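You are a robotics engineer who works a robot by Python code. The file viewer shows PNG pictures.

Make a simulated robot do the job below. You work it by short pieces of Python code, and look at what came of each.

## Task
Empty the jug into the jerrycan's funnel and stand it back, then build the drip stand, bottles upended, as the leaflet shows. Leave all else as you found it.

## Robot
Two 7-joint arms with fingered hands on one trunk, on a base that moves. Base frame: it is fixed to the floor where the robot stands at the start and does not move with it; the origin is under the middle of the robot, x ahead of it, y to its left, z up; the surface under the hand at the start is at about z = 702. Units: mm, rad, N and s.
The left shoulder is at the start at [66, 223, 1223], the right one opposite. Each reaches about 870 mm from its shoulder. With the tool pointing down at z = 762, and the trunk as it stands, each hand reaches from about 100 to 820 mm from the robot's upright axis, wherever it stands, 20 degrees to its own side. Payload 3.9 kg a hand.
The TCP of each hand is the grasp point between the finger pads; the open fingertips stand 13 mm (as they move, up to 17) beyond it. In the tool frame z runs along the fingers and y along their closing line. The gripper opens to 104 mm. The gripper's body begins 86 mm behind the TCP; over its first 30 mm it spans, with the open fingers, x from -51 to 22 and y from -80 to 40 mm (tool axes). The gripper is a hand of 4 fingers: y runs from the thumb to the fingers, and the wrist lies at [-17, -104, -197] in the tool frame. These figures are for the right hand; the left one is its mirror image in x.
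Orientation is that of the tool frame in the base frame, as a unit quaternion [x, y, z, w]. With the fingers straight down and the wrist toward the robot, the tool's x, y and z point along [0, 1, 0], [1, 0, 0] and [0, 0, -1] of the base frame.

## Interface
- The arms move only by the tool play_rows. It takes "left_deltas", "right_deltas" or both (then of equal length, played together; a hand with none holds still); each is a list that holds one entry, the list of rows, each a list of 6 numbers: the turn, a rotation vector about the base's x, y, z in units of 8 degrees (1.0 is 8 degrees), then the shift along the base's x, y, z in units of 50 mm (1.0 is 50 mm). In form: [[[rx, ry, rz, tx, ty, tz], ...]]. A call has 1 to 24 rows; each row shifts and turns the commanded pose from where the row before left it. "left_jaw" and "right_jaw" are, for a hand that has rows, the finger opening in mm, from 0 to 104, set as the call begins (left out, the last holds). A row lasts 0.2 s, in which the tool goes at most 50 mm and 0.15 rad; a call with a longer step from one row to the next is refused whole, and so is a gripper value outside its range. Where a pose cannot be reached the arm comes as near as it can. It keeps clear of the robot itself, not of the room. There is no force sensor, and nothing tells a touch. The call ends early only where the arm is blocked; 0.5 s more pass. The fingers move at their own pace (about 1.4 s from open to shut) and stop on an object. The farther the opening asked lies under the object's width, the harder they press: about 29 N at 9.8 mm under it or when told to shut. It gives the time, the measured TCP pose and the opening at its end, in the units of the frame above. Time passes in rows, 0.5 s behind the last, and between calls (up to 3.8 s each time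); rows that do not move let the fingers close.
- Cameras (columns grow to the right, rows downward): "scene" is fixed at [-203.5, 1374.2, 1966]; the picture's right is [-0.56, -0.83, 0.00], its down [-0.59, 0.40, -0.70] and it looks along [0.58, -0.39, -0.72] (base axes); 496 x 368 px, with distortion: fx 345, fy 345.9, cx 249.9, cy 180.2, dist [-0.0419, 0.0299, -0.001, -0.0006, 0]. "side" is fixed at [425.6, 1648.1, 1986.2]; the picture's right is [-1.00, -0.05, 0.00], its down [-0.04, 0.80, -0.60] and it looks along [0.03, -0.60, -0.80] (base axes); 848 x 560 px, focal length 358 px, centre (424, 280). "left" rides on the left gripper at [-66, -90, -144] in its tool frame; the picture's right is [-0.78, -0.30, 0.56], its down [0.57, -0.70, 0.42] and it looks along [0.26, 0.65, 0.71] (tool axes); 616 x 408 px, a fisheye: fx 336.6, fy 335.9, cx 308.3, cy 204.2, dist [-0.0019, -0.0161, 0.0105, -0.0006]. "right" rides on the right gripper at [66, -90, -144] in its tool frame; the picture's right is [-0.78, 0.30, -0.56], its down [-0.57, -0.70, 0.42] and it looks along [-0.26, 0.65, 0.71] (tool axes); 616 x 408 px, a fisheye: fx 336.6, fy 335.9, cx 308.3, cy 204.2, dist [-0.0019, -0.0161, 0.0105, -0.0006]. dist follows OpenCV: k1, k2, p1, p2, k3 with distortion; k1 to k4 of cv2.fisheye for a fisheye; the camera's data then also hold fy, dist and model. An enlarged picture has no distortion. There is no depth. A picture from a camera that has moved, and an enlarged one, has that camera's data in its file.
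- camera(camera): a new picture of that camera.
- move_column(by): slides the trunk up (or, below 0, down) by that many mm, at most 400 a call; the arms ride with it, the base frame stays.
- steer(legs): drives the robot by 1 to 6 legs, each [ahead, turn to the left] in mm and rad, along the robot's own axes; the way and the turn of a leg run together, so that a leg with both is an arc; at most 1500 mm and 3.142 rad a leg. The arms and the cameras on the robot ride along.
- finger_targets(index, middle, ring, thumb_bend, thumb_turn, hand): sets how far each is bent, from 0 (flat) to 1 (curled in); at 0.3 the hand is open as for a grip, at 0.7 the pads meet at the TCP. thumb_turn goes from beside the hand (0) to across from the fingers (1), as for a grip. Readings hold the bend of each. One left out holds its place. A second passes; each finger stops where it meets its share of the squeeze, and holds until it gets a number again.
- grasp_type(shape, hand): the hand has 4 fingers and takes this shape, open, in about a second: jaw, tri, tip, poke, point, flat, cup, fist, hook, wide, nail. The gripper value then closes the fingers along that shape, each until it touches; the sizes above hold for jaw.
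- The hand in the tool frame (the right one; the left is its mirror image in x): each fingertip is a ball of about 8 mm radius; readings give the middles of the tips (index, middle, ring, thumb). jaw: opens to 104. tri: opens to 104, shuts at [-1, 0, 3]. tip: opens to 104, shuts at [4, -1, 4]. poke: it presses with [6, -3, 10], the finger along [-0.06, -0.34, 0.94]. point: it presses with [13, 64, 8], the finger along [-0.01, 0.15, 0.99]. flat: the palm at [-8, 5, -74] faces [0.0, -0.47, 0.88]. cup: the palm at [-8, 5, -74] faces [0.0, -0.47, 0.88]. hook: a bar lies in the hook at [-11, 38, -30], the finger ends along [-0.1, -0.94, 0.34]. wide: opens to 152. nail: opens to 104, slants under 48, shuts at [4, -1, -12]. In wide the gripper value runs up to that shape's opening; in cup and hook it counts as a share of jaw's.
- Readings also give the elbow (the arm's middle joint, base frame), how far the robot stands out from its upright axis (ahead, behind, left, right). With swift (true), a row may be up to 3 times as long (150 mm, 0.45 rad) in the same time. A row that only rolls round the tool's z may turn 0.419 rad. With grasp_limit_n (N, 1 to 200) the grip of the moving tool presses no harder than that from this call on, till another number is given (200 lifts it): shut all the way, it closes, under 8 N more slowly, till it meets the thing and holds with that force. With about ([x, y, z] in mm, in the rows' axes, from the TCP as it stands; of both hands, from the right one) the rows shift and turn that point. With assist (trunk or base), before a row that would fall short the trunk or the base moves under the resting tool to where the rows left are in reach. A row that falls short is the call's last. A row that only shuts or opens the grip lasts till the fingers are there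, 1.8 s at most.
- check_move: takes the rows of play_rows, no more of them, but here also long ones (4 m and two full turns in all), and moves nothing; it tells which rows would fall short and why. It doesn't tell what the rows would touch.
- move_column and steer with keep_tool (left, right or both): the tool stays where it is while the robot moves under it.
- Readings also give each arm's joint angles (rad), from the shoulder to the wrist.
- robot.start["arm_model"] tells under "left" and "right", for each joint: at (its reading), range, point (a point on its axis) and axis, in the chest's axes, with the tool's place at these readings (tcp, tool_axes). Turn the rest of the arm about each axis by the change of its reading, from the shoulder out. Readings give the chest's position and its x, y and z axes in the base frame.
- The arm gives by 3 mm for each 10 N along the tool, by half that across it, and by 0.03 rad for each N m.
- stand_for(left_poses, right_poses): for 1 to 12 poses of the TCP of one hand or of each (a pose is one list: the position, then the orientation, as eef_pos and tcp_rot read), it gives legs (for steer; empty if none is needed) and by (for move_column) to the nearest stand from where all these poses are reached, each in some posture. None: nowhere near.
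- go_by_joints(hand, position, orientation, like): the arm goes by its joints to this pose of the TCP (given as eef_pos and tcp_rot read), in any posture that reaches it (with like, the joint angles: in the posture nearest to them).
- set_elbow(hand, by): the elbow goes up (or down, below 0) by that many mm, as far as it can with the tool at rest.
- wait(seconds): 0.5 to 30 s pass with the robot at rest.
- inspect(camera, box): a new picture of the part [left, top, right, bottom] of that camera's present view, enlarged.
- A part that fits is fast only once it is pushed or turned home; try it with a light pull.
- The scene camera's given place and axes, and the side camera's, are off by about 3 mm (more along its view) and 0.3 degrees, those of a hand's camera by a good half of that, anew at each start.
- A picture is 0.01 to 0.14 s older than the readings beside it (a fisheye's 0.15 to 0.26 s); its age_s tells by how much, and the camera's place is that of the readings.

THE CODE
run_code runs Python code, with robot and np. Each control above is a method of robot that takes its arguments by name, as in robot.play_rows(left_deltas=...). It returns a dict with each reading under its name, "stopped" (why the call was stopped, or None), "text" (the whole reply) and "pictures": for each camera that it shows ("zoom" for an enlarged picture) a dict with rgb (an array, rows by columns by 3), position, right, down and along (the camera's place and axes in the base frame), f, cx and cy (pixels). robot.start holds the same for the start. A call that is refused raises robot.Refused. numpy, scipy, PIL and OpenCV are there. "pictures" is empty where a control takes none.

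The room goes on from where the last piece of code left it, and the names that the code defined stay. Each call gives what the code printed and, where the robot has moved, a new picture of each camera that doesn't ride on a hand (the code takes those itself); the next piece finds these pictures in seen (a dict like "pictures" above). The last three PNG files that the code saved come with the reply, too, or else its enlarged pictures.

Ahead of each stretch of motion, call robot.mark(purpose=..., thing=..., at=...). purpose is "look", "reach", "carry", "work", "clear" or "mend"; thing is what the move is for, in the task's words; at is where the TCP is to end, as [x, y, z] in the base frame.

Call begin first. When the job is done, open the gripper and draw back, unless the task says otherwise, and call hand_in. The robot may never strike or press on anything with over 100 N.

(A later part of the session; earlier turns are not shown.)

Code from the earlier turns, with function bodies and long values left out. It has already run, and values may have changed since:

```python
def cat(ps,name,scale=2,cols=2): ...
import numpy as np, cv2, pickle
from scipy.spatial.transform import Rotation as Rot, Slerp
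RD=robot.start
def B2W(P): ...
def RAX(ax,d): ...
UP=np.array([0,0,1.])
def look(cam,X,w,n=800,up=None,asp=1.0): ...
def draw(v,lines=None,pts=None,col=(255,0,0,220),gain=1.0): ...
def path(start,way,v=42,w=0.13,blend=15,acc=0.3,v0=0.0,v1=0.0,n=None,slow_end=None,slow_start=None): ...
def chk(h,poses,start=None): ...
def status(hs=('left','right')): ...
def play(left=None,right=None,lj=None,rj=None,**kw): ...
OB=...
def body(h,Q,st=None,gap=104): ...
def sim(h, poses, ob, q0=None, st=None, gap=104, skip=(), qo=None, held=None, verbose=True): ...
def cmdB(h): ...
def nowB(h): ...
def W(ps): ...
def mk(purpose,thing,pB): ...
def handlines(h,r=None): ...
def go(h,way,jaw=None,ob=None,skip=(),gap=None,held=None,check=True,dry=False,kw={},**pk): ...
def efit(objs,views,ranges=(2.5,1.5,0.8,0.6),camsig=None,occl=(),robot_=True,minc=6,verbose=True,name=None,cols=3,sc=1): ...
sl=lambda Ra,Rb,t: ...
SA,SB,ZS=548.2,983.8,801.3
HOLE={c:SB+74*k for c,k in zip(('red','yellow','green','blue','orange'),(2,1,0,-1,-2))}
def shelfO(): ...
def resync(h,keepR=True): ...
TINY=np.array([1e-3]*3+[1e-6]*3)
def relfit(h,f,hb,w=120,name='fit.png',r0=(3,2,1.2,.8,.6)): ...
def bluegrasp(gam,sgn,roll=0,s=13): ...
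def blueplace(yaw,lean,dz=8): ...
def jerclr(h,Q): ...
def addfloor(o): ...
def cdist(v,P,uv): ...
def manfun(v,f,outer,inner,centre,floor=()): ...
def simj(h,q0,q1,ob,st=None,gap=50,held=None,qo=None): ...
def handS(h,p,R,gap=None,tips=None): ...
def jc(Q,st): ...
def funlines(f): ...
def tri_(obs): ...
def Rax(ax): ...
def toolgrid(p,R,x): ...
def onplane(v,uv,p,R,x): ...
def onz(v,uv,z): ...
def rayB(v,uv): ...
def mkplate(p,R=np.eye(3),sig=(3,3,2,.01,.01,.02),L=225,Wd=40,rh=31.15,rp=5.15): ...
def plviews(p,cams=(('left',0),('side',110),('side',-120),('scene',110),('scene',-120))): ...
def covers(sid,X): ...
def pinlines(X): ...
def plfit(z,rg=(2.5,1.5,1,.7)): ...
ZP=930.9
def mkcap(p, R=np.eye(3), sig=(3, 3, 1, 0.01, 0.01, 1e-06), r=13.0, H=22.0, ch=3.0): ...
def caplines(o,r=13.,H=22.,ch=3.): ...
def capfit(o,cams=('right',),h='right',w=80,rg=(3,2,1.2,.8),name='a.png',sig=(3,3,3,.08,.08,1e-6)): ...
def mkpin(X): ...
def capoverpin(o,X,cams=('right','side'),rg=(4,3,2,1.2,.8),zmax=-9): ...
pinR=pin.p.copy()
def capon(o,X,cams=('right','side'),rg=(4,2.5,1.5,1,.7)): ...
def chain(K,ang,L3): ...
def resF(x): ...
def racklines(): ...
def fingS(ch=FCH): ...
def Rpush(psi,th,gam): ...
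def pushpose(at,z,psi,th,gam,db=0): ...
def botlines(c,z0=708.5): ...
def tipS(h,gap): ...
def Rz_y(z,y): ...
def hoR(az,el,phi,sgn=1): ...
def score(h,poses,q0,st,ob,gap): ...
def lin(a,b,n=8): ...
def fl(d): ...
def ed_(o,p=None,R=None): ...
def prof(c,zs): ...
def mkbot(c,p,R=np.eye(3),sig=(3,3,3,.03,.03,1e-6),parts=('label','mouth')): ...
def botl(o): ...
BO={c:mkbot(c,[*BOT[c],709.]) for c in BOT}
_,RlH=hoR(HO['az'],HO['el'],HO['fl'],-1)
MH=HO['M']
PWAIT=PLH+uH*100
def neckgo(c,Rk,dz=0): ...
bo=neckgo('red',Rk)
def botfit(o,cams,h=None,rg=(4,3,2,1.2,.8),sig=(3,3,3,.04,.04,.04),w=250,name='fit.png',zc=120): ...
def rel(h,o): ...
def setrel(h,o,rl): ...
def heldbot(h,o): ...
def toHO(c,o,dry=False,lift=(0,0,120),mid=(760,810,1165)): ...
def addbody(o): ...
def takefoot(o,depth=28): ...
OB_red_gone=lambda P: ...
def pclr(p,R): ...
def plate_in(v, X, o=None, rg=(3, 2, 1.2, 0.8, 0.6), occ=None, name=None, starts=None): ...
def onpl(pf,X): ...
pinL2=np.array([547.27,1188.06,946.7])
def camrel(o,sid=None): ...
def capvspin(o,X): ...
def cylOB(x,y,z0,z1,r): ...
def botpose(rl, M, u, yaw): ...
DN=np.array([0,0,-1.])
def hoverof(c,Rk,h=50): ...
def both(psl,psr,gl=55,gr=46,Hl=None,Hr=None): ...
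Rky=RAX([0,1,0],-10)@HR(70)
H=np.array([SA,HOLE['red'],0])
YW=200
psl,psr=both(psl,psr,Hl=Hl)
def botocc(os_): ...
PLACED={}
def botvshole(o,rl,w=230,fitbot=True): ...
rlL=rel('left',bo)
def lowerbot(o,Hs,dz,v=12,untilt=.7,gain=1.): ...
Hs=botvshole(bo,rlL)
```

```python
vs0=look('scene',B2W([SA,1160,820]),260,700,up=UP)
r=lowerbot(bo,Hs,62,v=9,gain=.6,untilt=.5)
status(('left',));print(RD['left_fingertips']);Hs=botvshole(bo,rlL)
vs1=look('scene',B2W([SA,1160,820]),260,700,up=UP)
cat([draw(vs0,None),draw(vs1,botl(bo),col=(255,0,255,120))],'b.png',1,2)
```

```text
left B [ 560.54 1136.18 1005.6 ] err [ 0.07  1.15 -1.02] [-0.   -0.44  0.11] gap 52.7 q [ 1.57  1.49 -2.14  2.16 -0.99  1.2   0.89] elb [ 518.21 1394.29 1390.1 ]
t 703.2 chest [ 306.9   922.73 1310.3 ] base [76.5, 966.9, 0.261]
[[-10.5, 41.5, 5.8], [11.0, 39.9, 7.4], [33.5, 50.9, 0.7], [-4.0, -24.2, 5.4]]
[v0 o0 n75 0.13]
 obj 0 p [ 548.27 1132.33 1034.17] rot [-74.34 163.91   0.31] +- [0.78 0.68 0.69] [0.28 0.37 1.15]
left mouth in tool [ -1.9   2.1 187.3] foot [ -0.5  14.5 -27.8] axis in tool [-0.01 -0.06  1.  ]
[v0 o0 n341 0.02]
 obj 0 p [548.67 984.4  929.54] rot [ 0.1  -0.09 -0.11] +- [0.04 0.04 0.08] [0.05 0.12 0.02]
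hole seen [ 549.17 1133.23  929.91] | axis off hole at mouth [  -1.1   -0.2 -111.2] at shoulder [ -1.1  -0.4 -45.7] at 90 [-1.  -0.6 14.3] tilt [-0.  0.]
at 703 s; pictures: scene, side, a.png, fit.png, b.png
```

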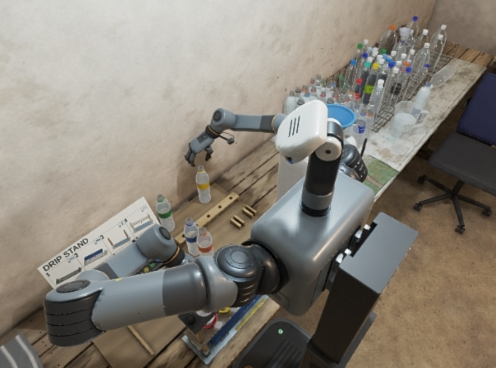

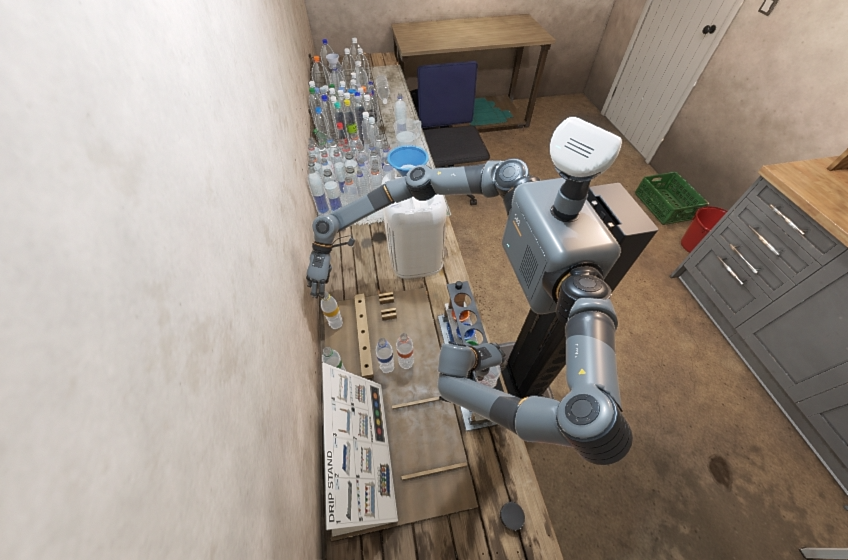

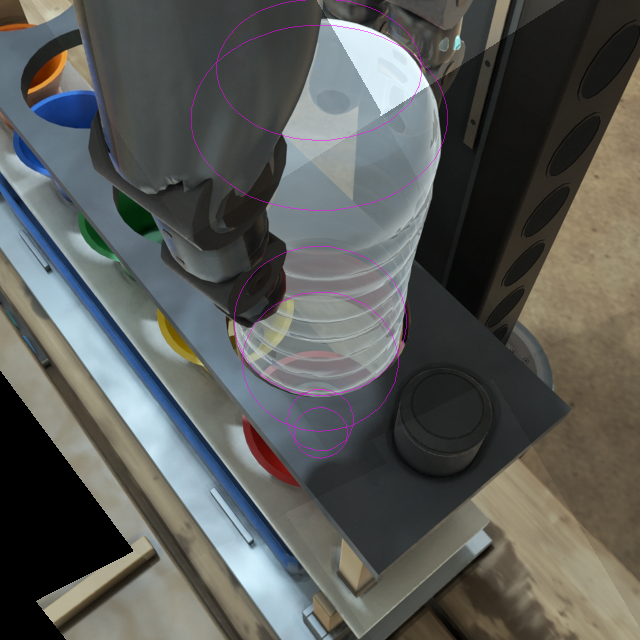

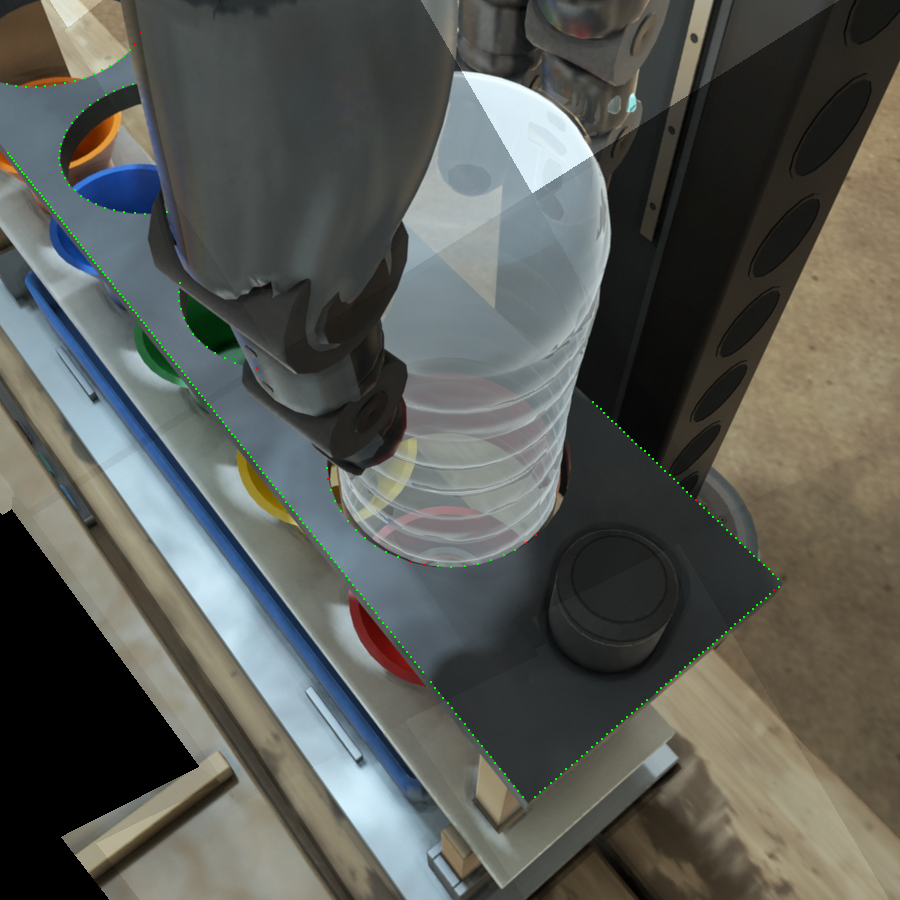

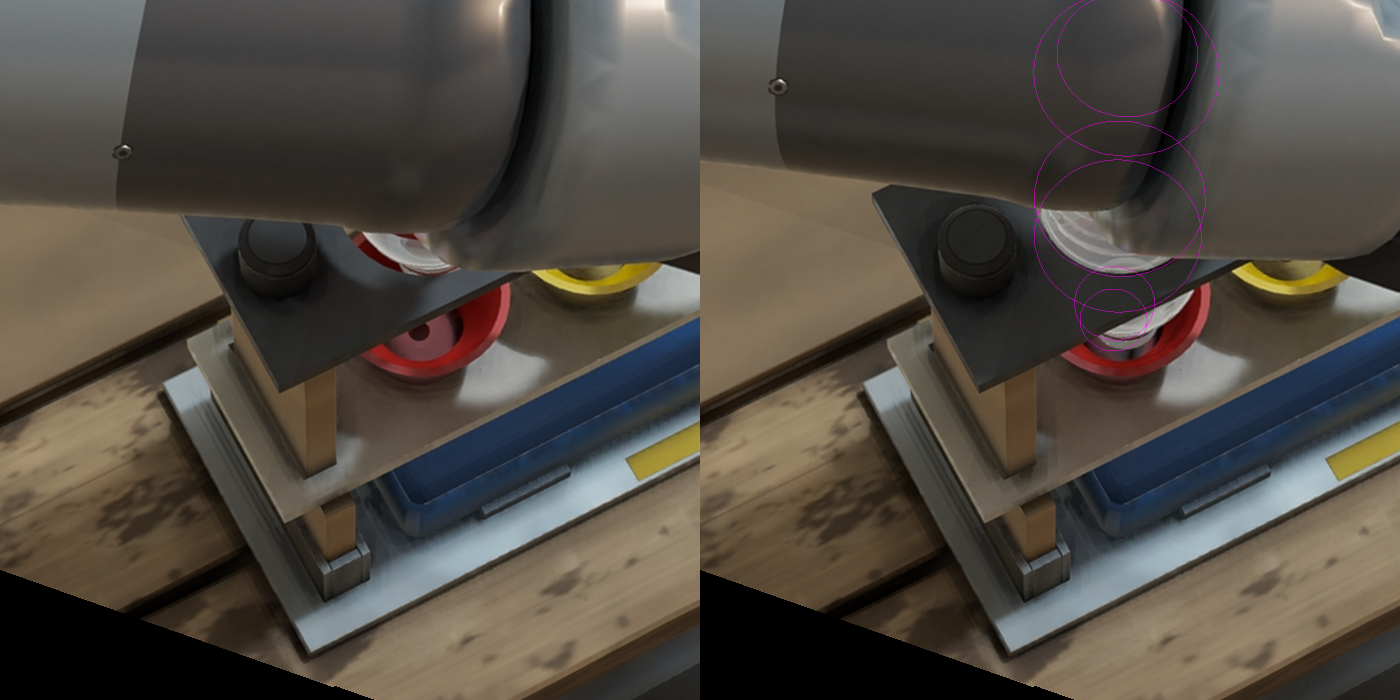

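```python
pc,Rc_=cmdB('left')
r=go('left',[(pc+[.5,0,-15],Rc_)],v=5)
status(('left',));print(RD['left_fingertips']);Hs=botvshole(bo,rlL,fitbot=False)
vs1=look('scene',B2W([SA,1140,830]),140,700,up=UP)
cat([draw(vs1,None),draw(vs1,botl(bo),col=(255,0,255,120))],'b.png',1,2)
```

```text
left B [ 560.88 1134.65  992.9 ] err [-0.09 -0.37  1.28] [-0.   -0.44  0.11] gap 52.4 q [ 1.54  1.46 -2.14  2.14 -1.    1.18  0.88] elb [ 527.11 1394.45 1387.7 ]
t 704.8 chest [ 306.92  922.   1310.4 ] base [76.5, 966.9, 0.261]
[[-10.5, 41.5, 5.8], [11.0, 39.9, 7.4], [33.5, 50.9, 0.7], [-4.0, -24.2, 5.4]]
[v0 o0 n346 0.02]
 obj 0 p [548.76 983.37 931.01] rot [ 0.16 -0.03 -0.06] +- [0.04 0.05 0.07] [0.04 0.11 0.02]
hole seen [ 549.12 1132.19  931.52] | axis off hole at mouth [   0.6   -1.2 -125.4] at shoulder [  0.   -1.1 -59.9] at 90 [-0.5 -1.1  0.1] tilt [ 0.01 -0.  ]
at 705 s; pictures: scene, side, fit.png, b.png
```

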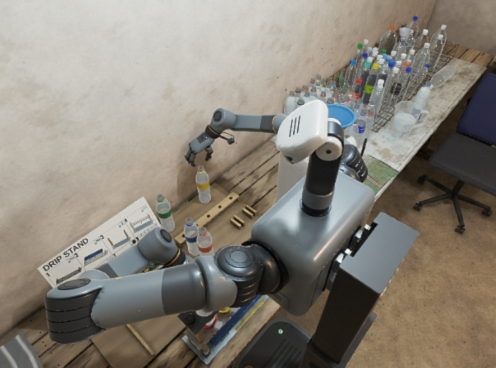

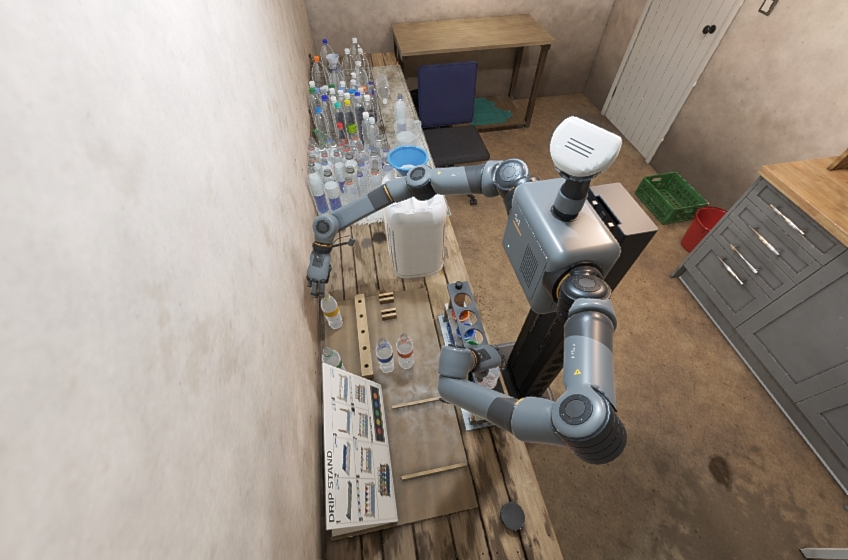

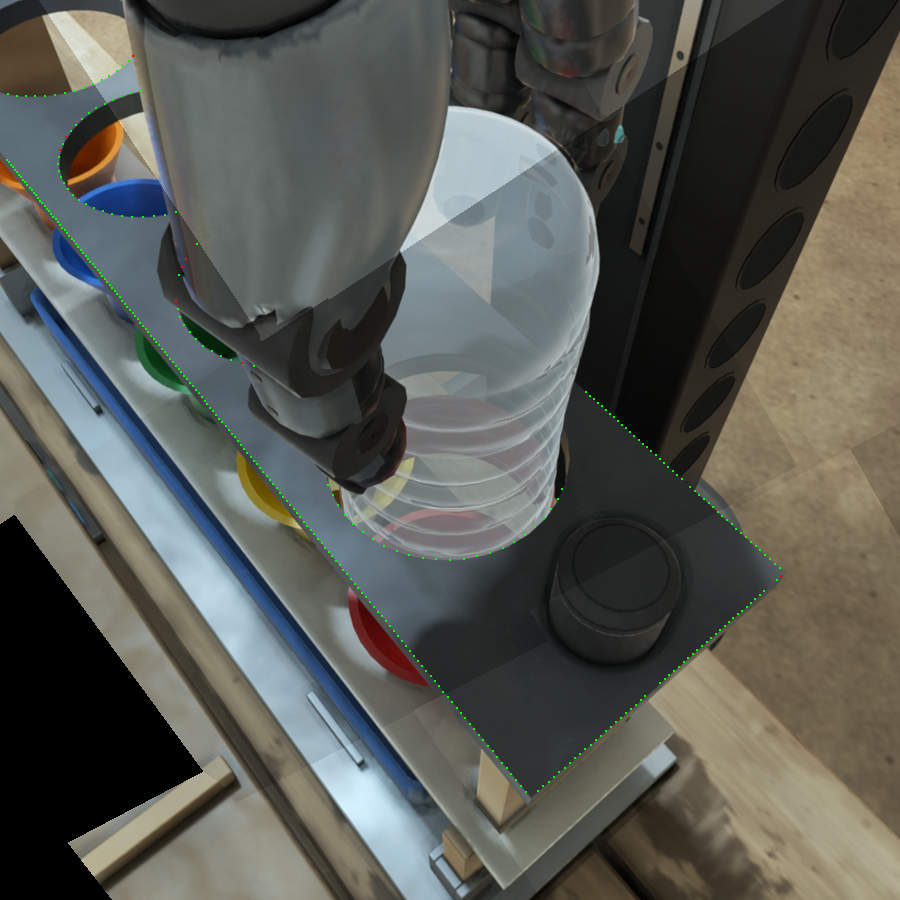

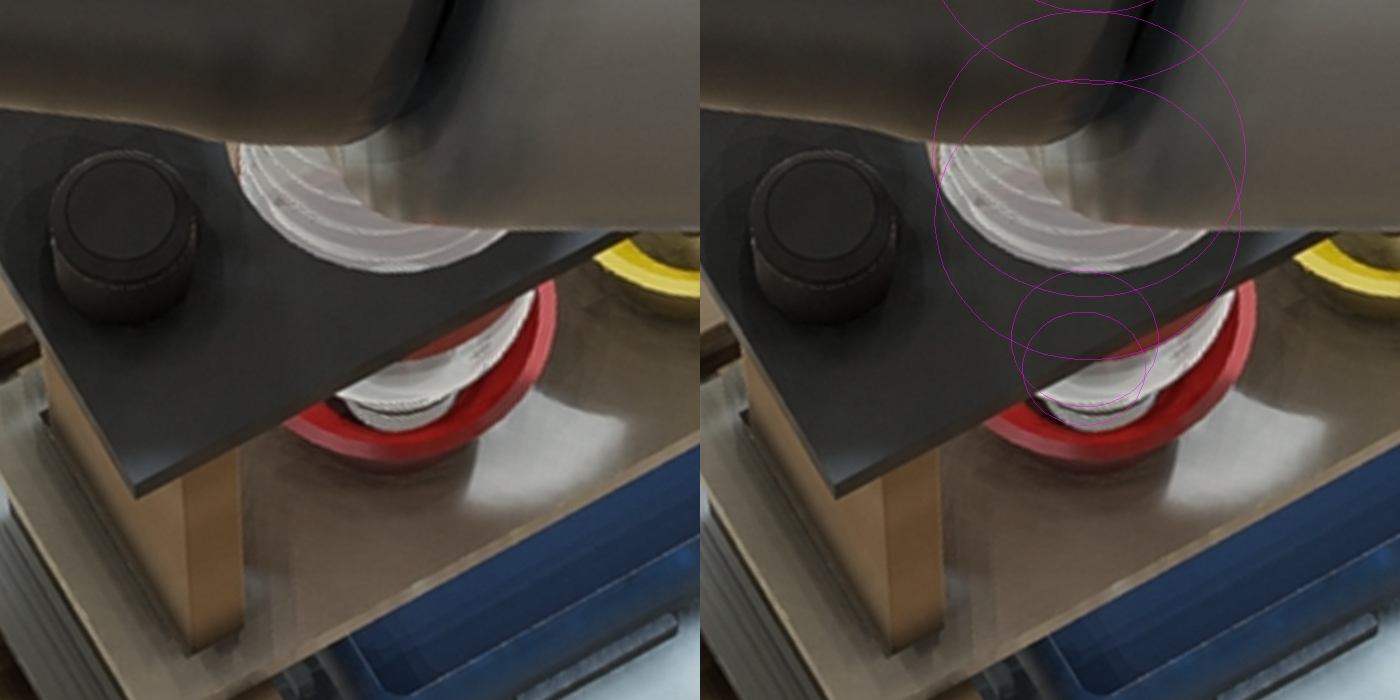

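```python
def neckplan(c,Rk,dz=0):
    o=mkbot(c,BO[c].p.copy(),sig=(4,4,1.,1e-6,1e-6,1e-6));v=look('right',B2W(o.p+[0,0,185]),150,800,up=UP)
    efit([o],[v],ranges=(4,3,2,1.2,.8),camsig=TINY,minc=4,name='fit.png',cols=1)
    d=o.p-BO[c].p;print('offset',d)
    pc,Rc_=cmdB('right');pn,Rn=nowB('right')
    pk=BO[c].p+d*[.8,.8,0]+[0,0,215.5+dz]-Rk@[-.7,-1,-6.5]+(pc-pn)*[.4,.4,.3]
    assert np.linalg.norm(d)<6
    return o,pk,path(cmdB('right'),[(pk+[0,0,22],Rk),(pk,Rk)],v=9,blend=5)
def neckchk(o):
    o.sig=np.array([3,3,2,1e-6,1e-6,1e-6]);v=look('right',B2W(o.p+[0,0,190]),130,800,up=UP)
    efit([o],[v],ranges=(3,2,1.2,.8),camsig=TINY,minc=4)
    pn,Rn=nowB('right');print('mouth in tool',Rn.T@(o.p+[0,0,215.5]-pn),RD['right_fingertips'])
    cat([draw(v,botl(o)+handlines('right'),col=(255,0,255,140)),draw(look('side',B2W(o.p+[0,0,205]),110,800,up=UP),handlines('right'))],'a.png',1,2)
def placed(c):
    o=mkbot(c,np.array([SA,HOLE[c],1020.]),RAX([1,0,0],180));PLACED[c]=o;OB['p_'+c]=cylOB(SA,HOLE[c],840,1021,30.5)
placed('red')
oy,pky,psr=neckplan('yellow',Rky);print(pky)
def leftback(start,dy=8):
    pc,Rc_=start;e=Rc_[:,1]*[1,1,0]*dy
    w=[(pc+e+[0,0,8],Rc_),(pc+e+[0,0,75],Rc_),(np.array([660,(pc[1]+PWAIT[1])/2,1125.]),sl(Rc_,RlH,.35)),(PWAIT,RlH)]
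    return path(start,w,v=32,w=.13,blend=16,slow_start=(30,12))
psl=leftback(cmdB('left'))
Q=sim('left',psl,OB,gap=104,skip=('p_red',));S=body('left',Q,gap=104)[0];print((OB['p_red'](S[...,:3])-S[...,3]).min(1).round())
print(chk('left',W(psl))[:60])
```

```text
[v0 o0 n132 0.12]
 obj 0 p [1025.94  714.49  708.39] rot [-0.  0. -0.] +- [0.14 0.09 0.26] [0. 0. 0.]
offset [-0.06 -2.51  0.41]
[1027.88  717.35  917.49]
left n=22 err 0.0 margin 0.27(q4@4) arm 149 p_red@0 hand 58 plate@0 other 324 self 75 qend [ 1.21  1.45 -2.08  1.81  0.77  1.69  0.76]
[ 12.  15.  17.  21.  36.  54.  70.  86. 103. 122. 135. 138. 140. 143. 146. 149. 152. 156. 160. 164. 167. 168.]
every row is in reach
left fingertips at the last pose, as n
at 705 s; pictures: scene, side, fit.png
```

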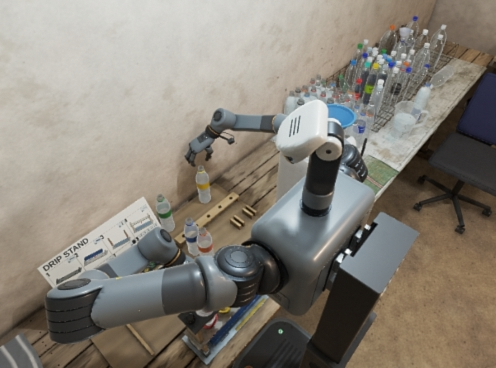

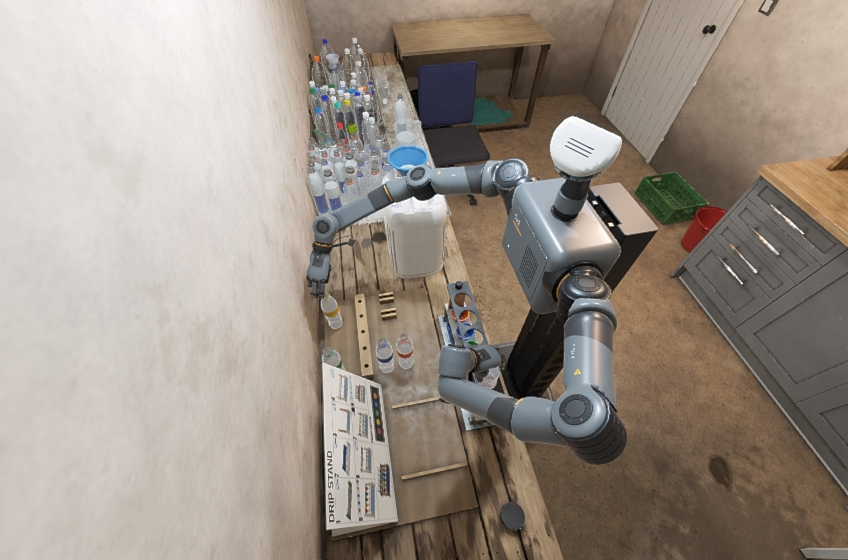

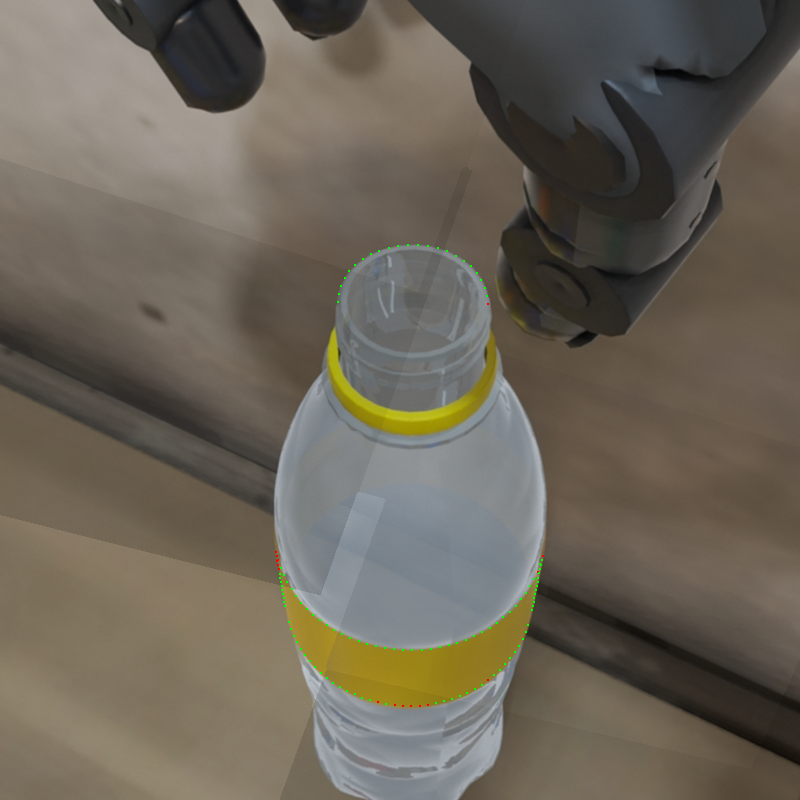

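```python
mk('reach','yellow bottle',pky)
pl_=[cmdB('left')]*3+psl[:len(psr)-3]
pl_=[cmdB('left')]*4+path(cmdB('left'),[(cmdB('left')[0]+cmdB('left')[1][:,1]*[7,7,0]+[0,0,3],cmdB('left')[1])],v=5)
r=play(left=W(pl_),right=W(psr),lj=98,rj=46)
status();print(RD['left_fingertips'])
neckchk(oy)
v=look('left',B2W([SA,HOLE['red'],960]),220,700,up=UP);v2=look('scene',B2W([SA,1140,830]),140,700,up=UP)
cat([draw(v,botl(PLACED['red']),col=(255,0,255,120)),draw(v2,botl(PLACED['red']),col=(255,0,255,120))],'b.png',1,2)
```

```text
left B [ 553.43 1133.31  995.3 ] err [-0.97  0.67  0.68] [-0.09 -0.37  0.11] gap 94.1 q [ 1.54  1.47 -2.14  2.17 -1.01  1.17  0.89] elb [ 523.21 1395.73 1386.6 ]
right B [1027.13  716.52  918.2 ] err [-0.75 -0.83  0.71] [-0.13  0.09 -0.17] gap 46.5 q [ 1.04  0.67 -1.34  0.5  -0.71  0.88  1.44] elb [ 646.82  595.43 1213.8 ]
t 706.9 chest [ 307.43  922.39 1310.3 ] base [76.5, 966.9, 0.261]
[[-11.6, 56.9, 3.1], [11.0, 57.1, 4.2], [35.2, 60.1, 0.1], [-0.3, -57.6, 1.4]]
[v0 o0 n117 0.10]
 obj 0 p [1027.81  714.04  708.06] rot [-0.  0. -0.] +- [0.16 0.1  0.32] [0. 0. 0.]
mouth in tool [-2.36 -1.79 -5.15] [[10.4, 31.1, 3.8], [-10.9, 30.5, 3.8], [-29.9, -7.2, -53.9], [0.3, -31.9, 2.5]]
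at 707 s; pictures: scene, side, a.png, b.png
```

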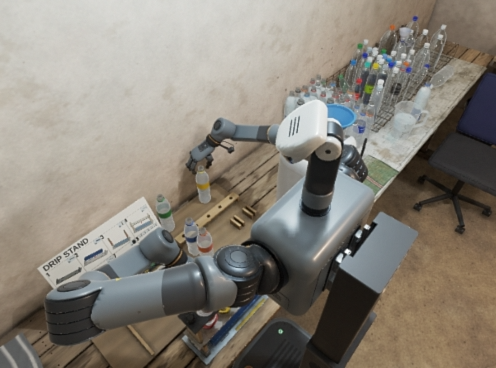

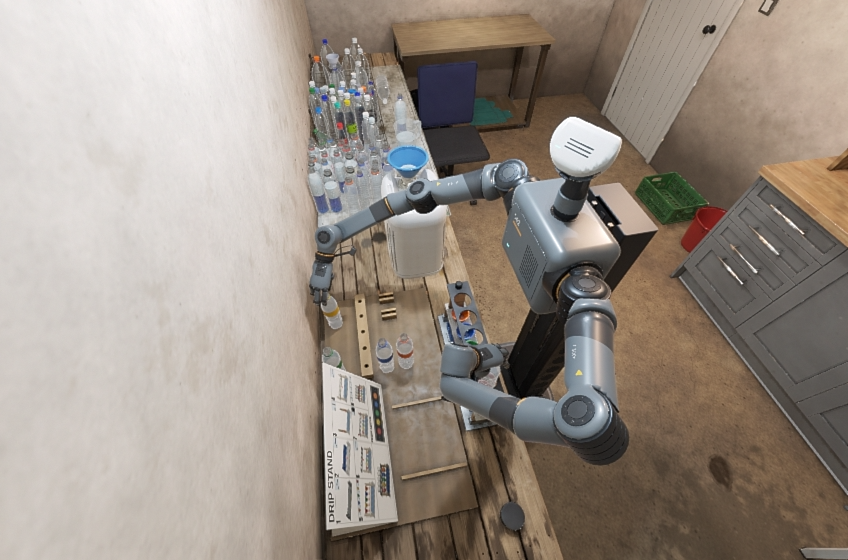

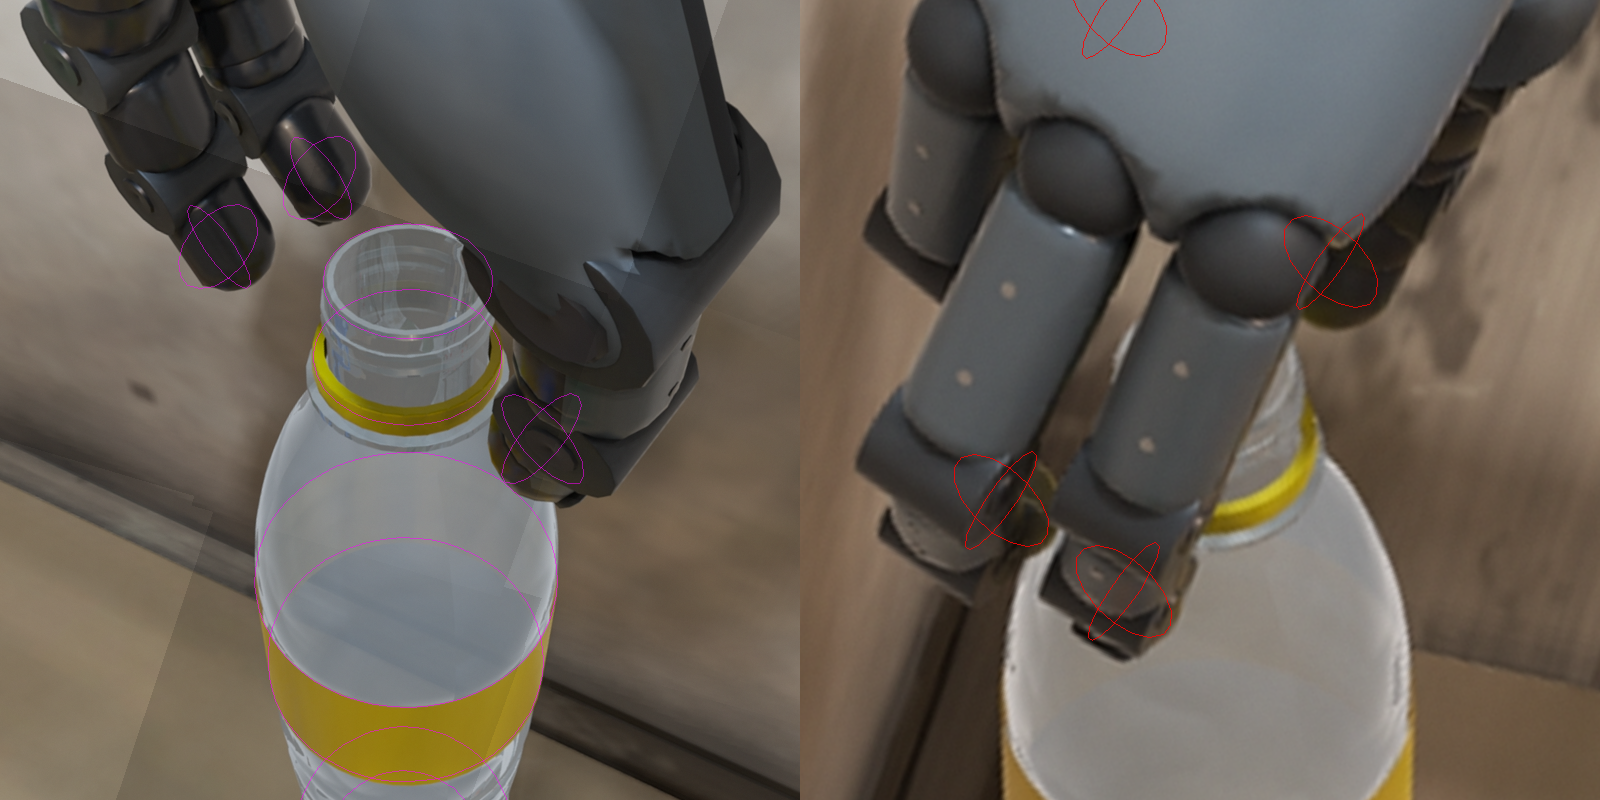

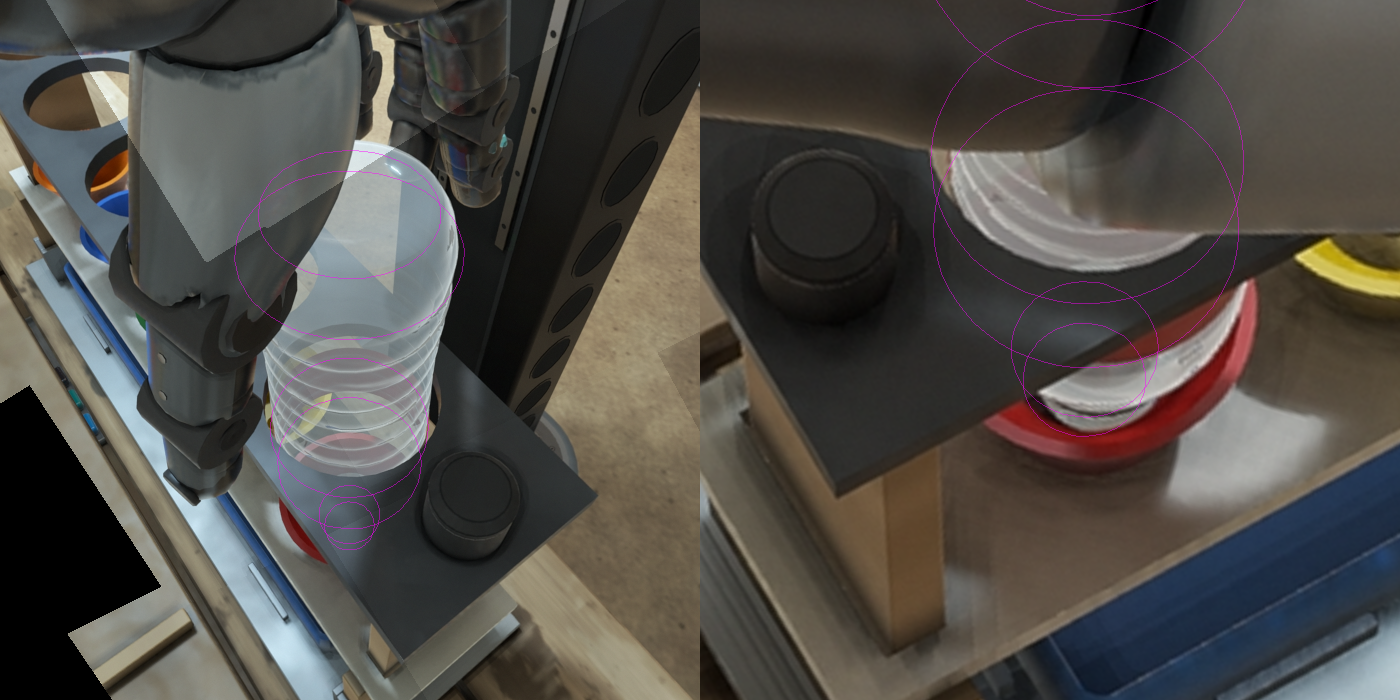

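```python
pc,Rc_=cmdB('right');p2=pc+Rc_@[-1.2,-.6,1.0]
psl=leftback(cmdB('left'),dy=0)
mk('clear','red bottle',PWAIT)
r=play(left=W(psl),right=W([(p2,Rc_)]),rj=0)
status();print(RD['right_fingertips'])
botfit(oy,('right','side','scene'),'right',sig=(2,2,1,.02,.02,1e-6),zc=150,w=220)
vs=[look(c,B2W([SA,HOLE['red'],900]),300,700,up=UP) for c in('side','scene')]
cat([draw(v,botl(PLACED['red']),col=(255,0,255,100)) for v in vs],'b.png',1,2)
```

```text
left B [ 741.35 1137.32 1175.2 ] err [-0.16  0.39  0.55] [ 0.26  0.13 -0.3 ] gap 92.1 q [ 1.19  1.45 -2.05  1.81  0.76  1.68  0.77] elb [ 512.88 1407.67 1336.2 ]
right B [1027.59  715.89  917.6 ] err [-1.37 -0.48  0.93] [-0.21  0.23 -0.18] gap 15.6 q [ 1.04  0.65 -1.34  0.48 -0.7   0.89  1.42] elb [ 646.48  597.37 1214.3 ]
t 711.7 chest [ 307.53  921.54 1310.8 ] base [76.5, 966.9, 0.261]
[[8.2, 15.3, 4.1], [-11.2, 11.9, 4.0], [-30.4, -4.2, -63.4], [0.0, -18.8, 3.0]]
[v0 o0 n106 0.28] [v1 o0 n102 0.24] [v2 o0 n97 0.20]
 obj 0 p [1033.97  711.3   708.04] rot [-0.59 -1.95 -0.  ] +- [0.48 0.56 0.45] [0.18 0.17 0.  ]
right mouth in tool [-0.8 -2.2 -5.9] foot [ 26.2 -13.6 207.6] axis in tool [-0.12  0.05 -0.99]
at 712 s; pictures: scene, side, fit.png, b.png
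```

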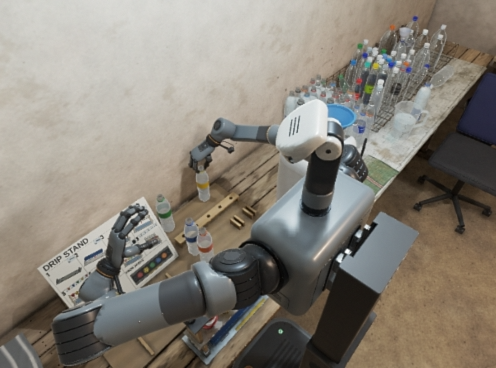

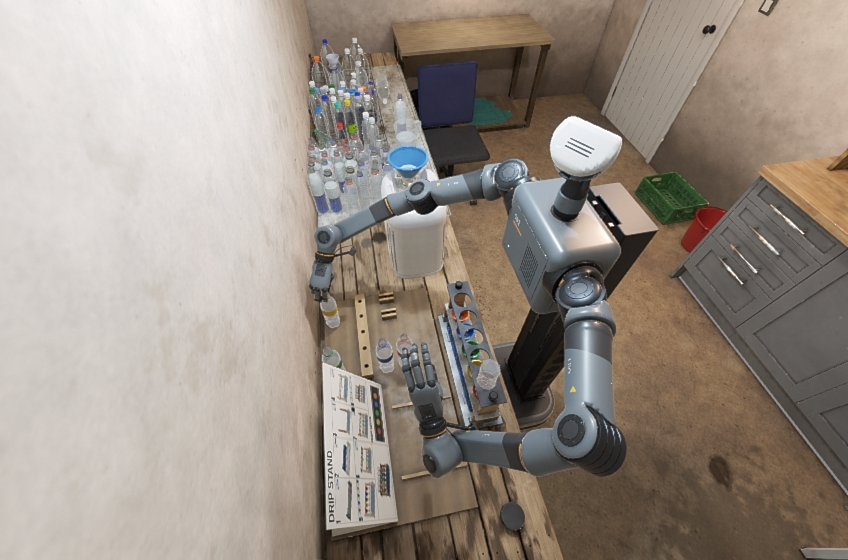

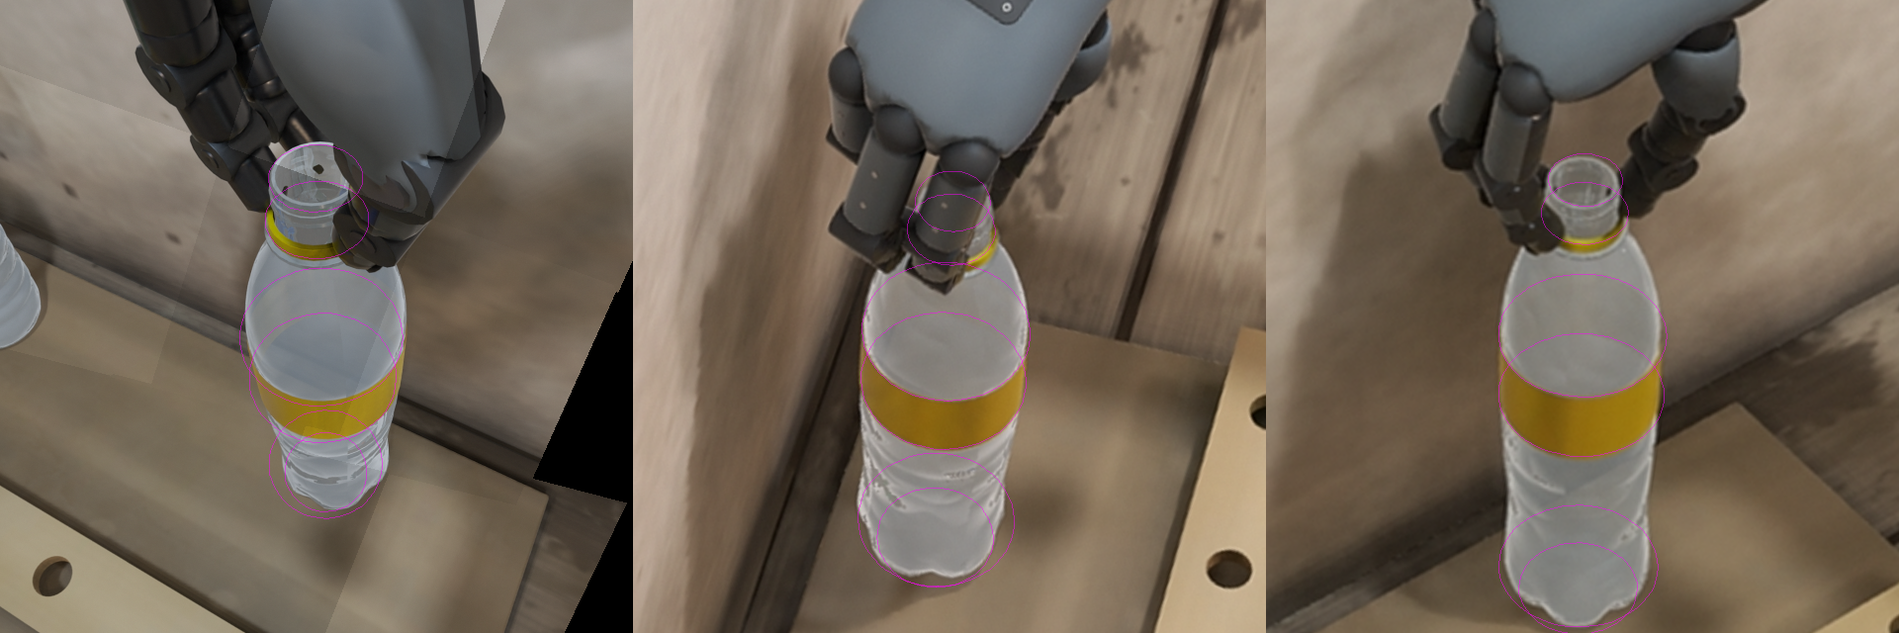

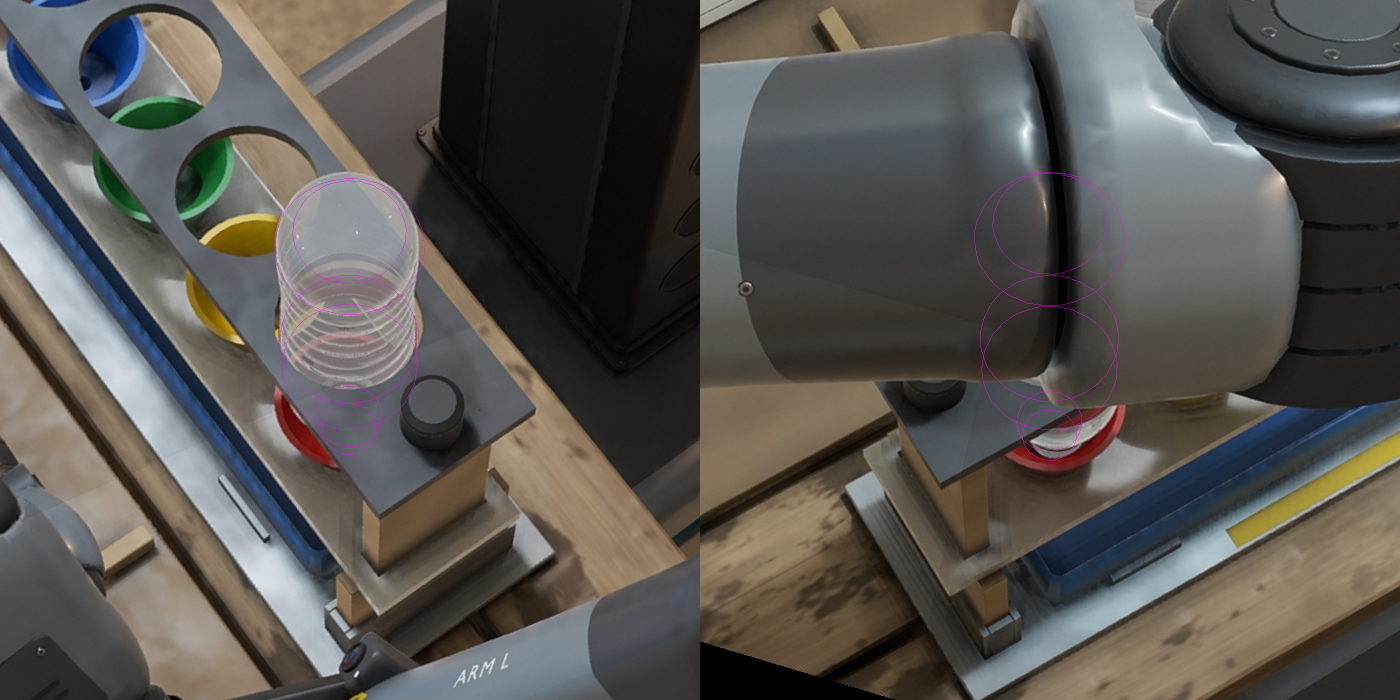

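```python
rl=rel('right',oy);pc,Rc_=cmdB('right');mk('carry','yellow bottle',MH)
r=go('right',[(pc+[0,0,8],Rc_),(pc+[-18,0,45],Rc_)],v=12,blend=5)
OB.pop('b_yellow',None);status(('right',));print(RD['right_fingertips'])
setrel('right',oy,rl)
botfit(oy,('right','side','scene'),'right',rg=(8,6,4,3,2,1.2,.8),sig=(6,6,2,.04,.04,1e-6),zc=130,w=260);print(oy.R[:,2])
```

```text
right B [1010.49  714.67  961.6 ] err [-0.47 -1.7  -0.07] [-0.24  0.12 -0.18] gap 15.4 q [ 1.06  0.86 -1.34  0.81 -0.78  0.82  1.59] elb [ 628.44  546.72 1241.8 ]
t 713.5 chest [ 307.82  921.47 1310.8 ] base [76.5, 966.9, 0.261]
[[8.2, 15.3, 4.1], [-11.2, 11.9, 4.0], [-28.9, -4.7, -64.4], [0.0, -18.8, 3.0]]
[v0 o0 n112 0.27] [v1 o0 n111 0.31] [v2 o0 n99 0.27]
 obj 0 p [1011.62  713.42  751.17] rot [-0.3  -0.82 -0.  ] +- [0.42 0.53 0.43] [0.15 0.12 0.  ]
right mouth in tool [ 0.9 -0.5 -5.3] foot [ 32.8 -12.3 207.5] axis in tool [-0.15  0.06 -0.99]
[-0.01  0.01  1.  ]
at 714 s; pictures: scene, side, fit.png
```

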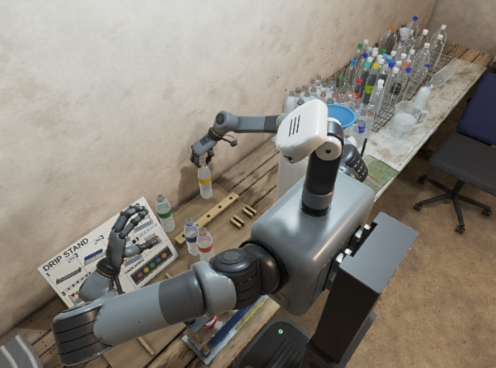

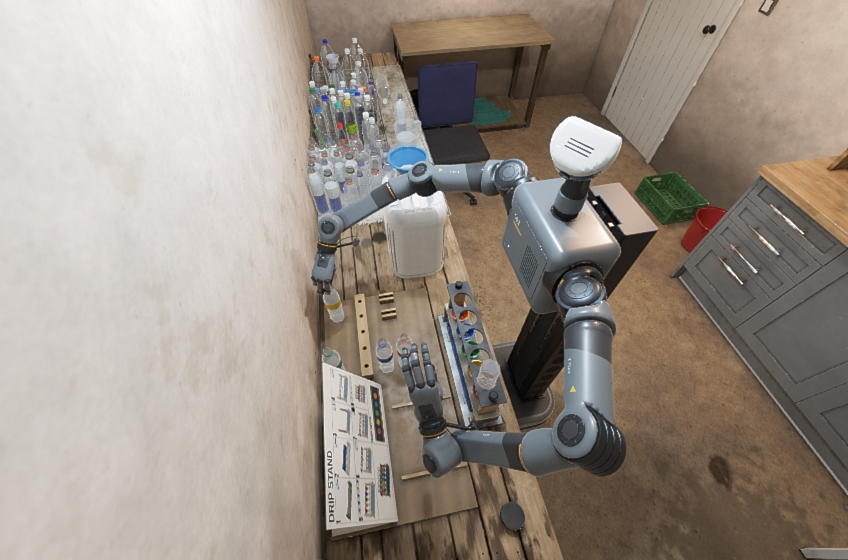

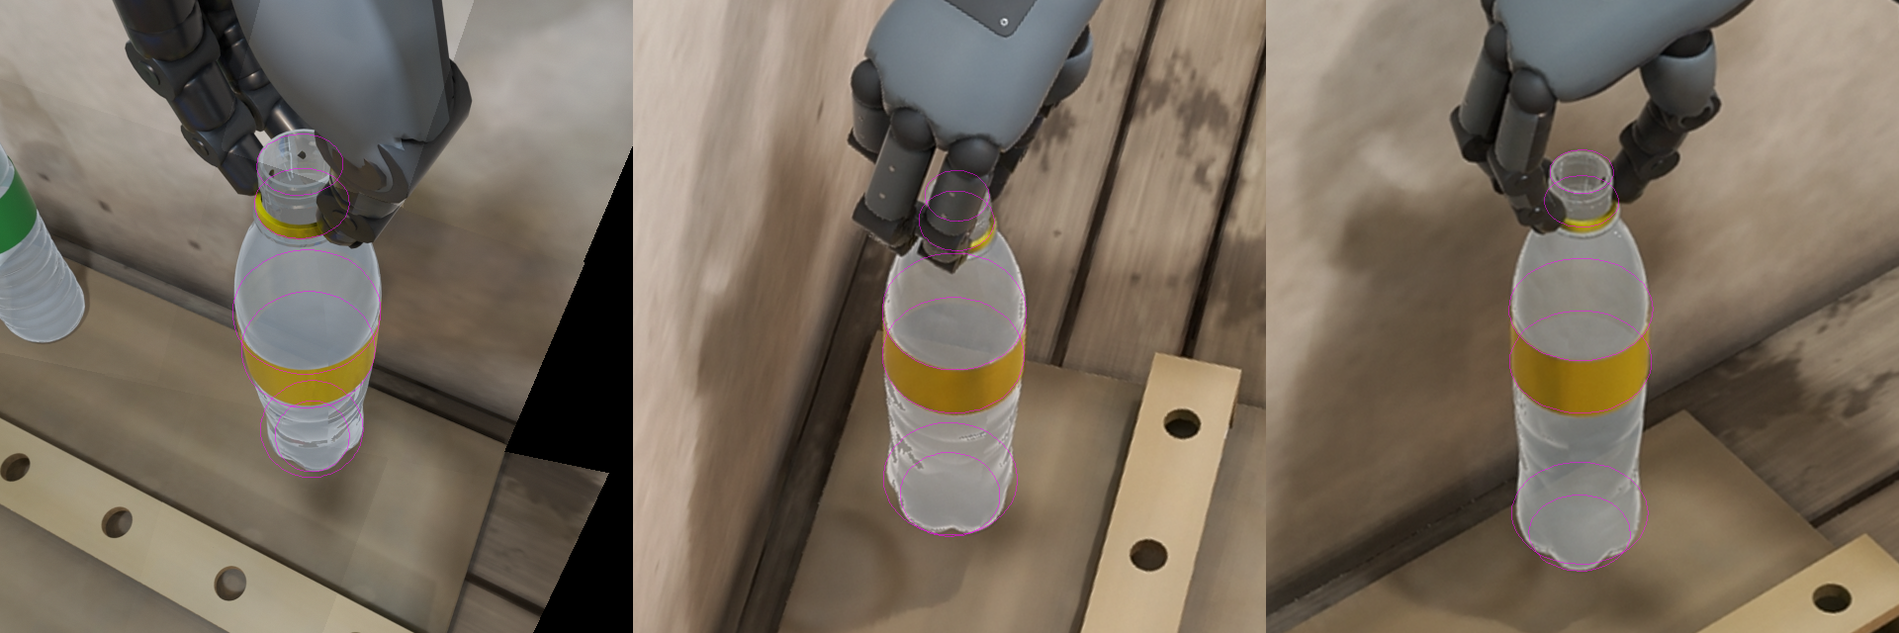

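```python
ps,rl,ok=toHO('yellow',oy,lift=(-70,10,100),mid=(820,790,1150));print(ok,ps[-1][0])
```

```text
right n=25 err 0.0 margin 0.35(q6@24) arm -9 jer@24 hand 41 jer@17 other 264 self 225 held 39 table@0 qend [ 0.38  0.84 -0.68  1.59 -0.4   1.65 -0.13]
bottle-left 61 jer -9.0
25 every row is in reach
right fingertips a
True [ 721.46  857.02 1161.78]
at 714 s; pictures: scene, side
```

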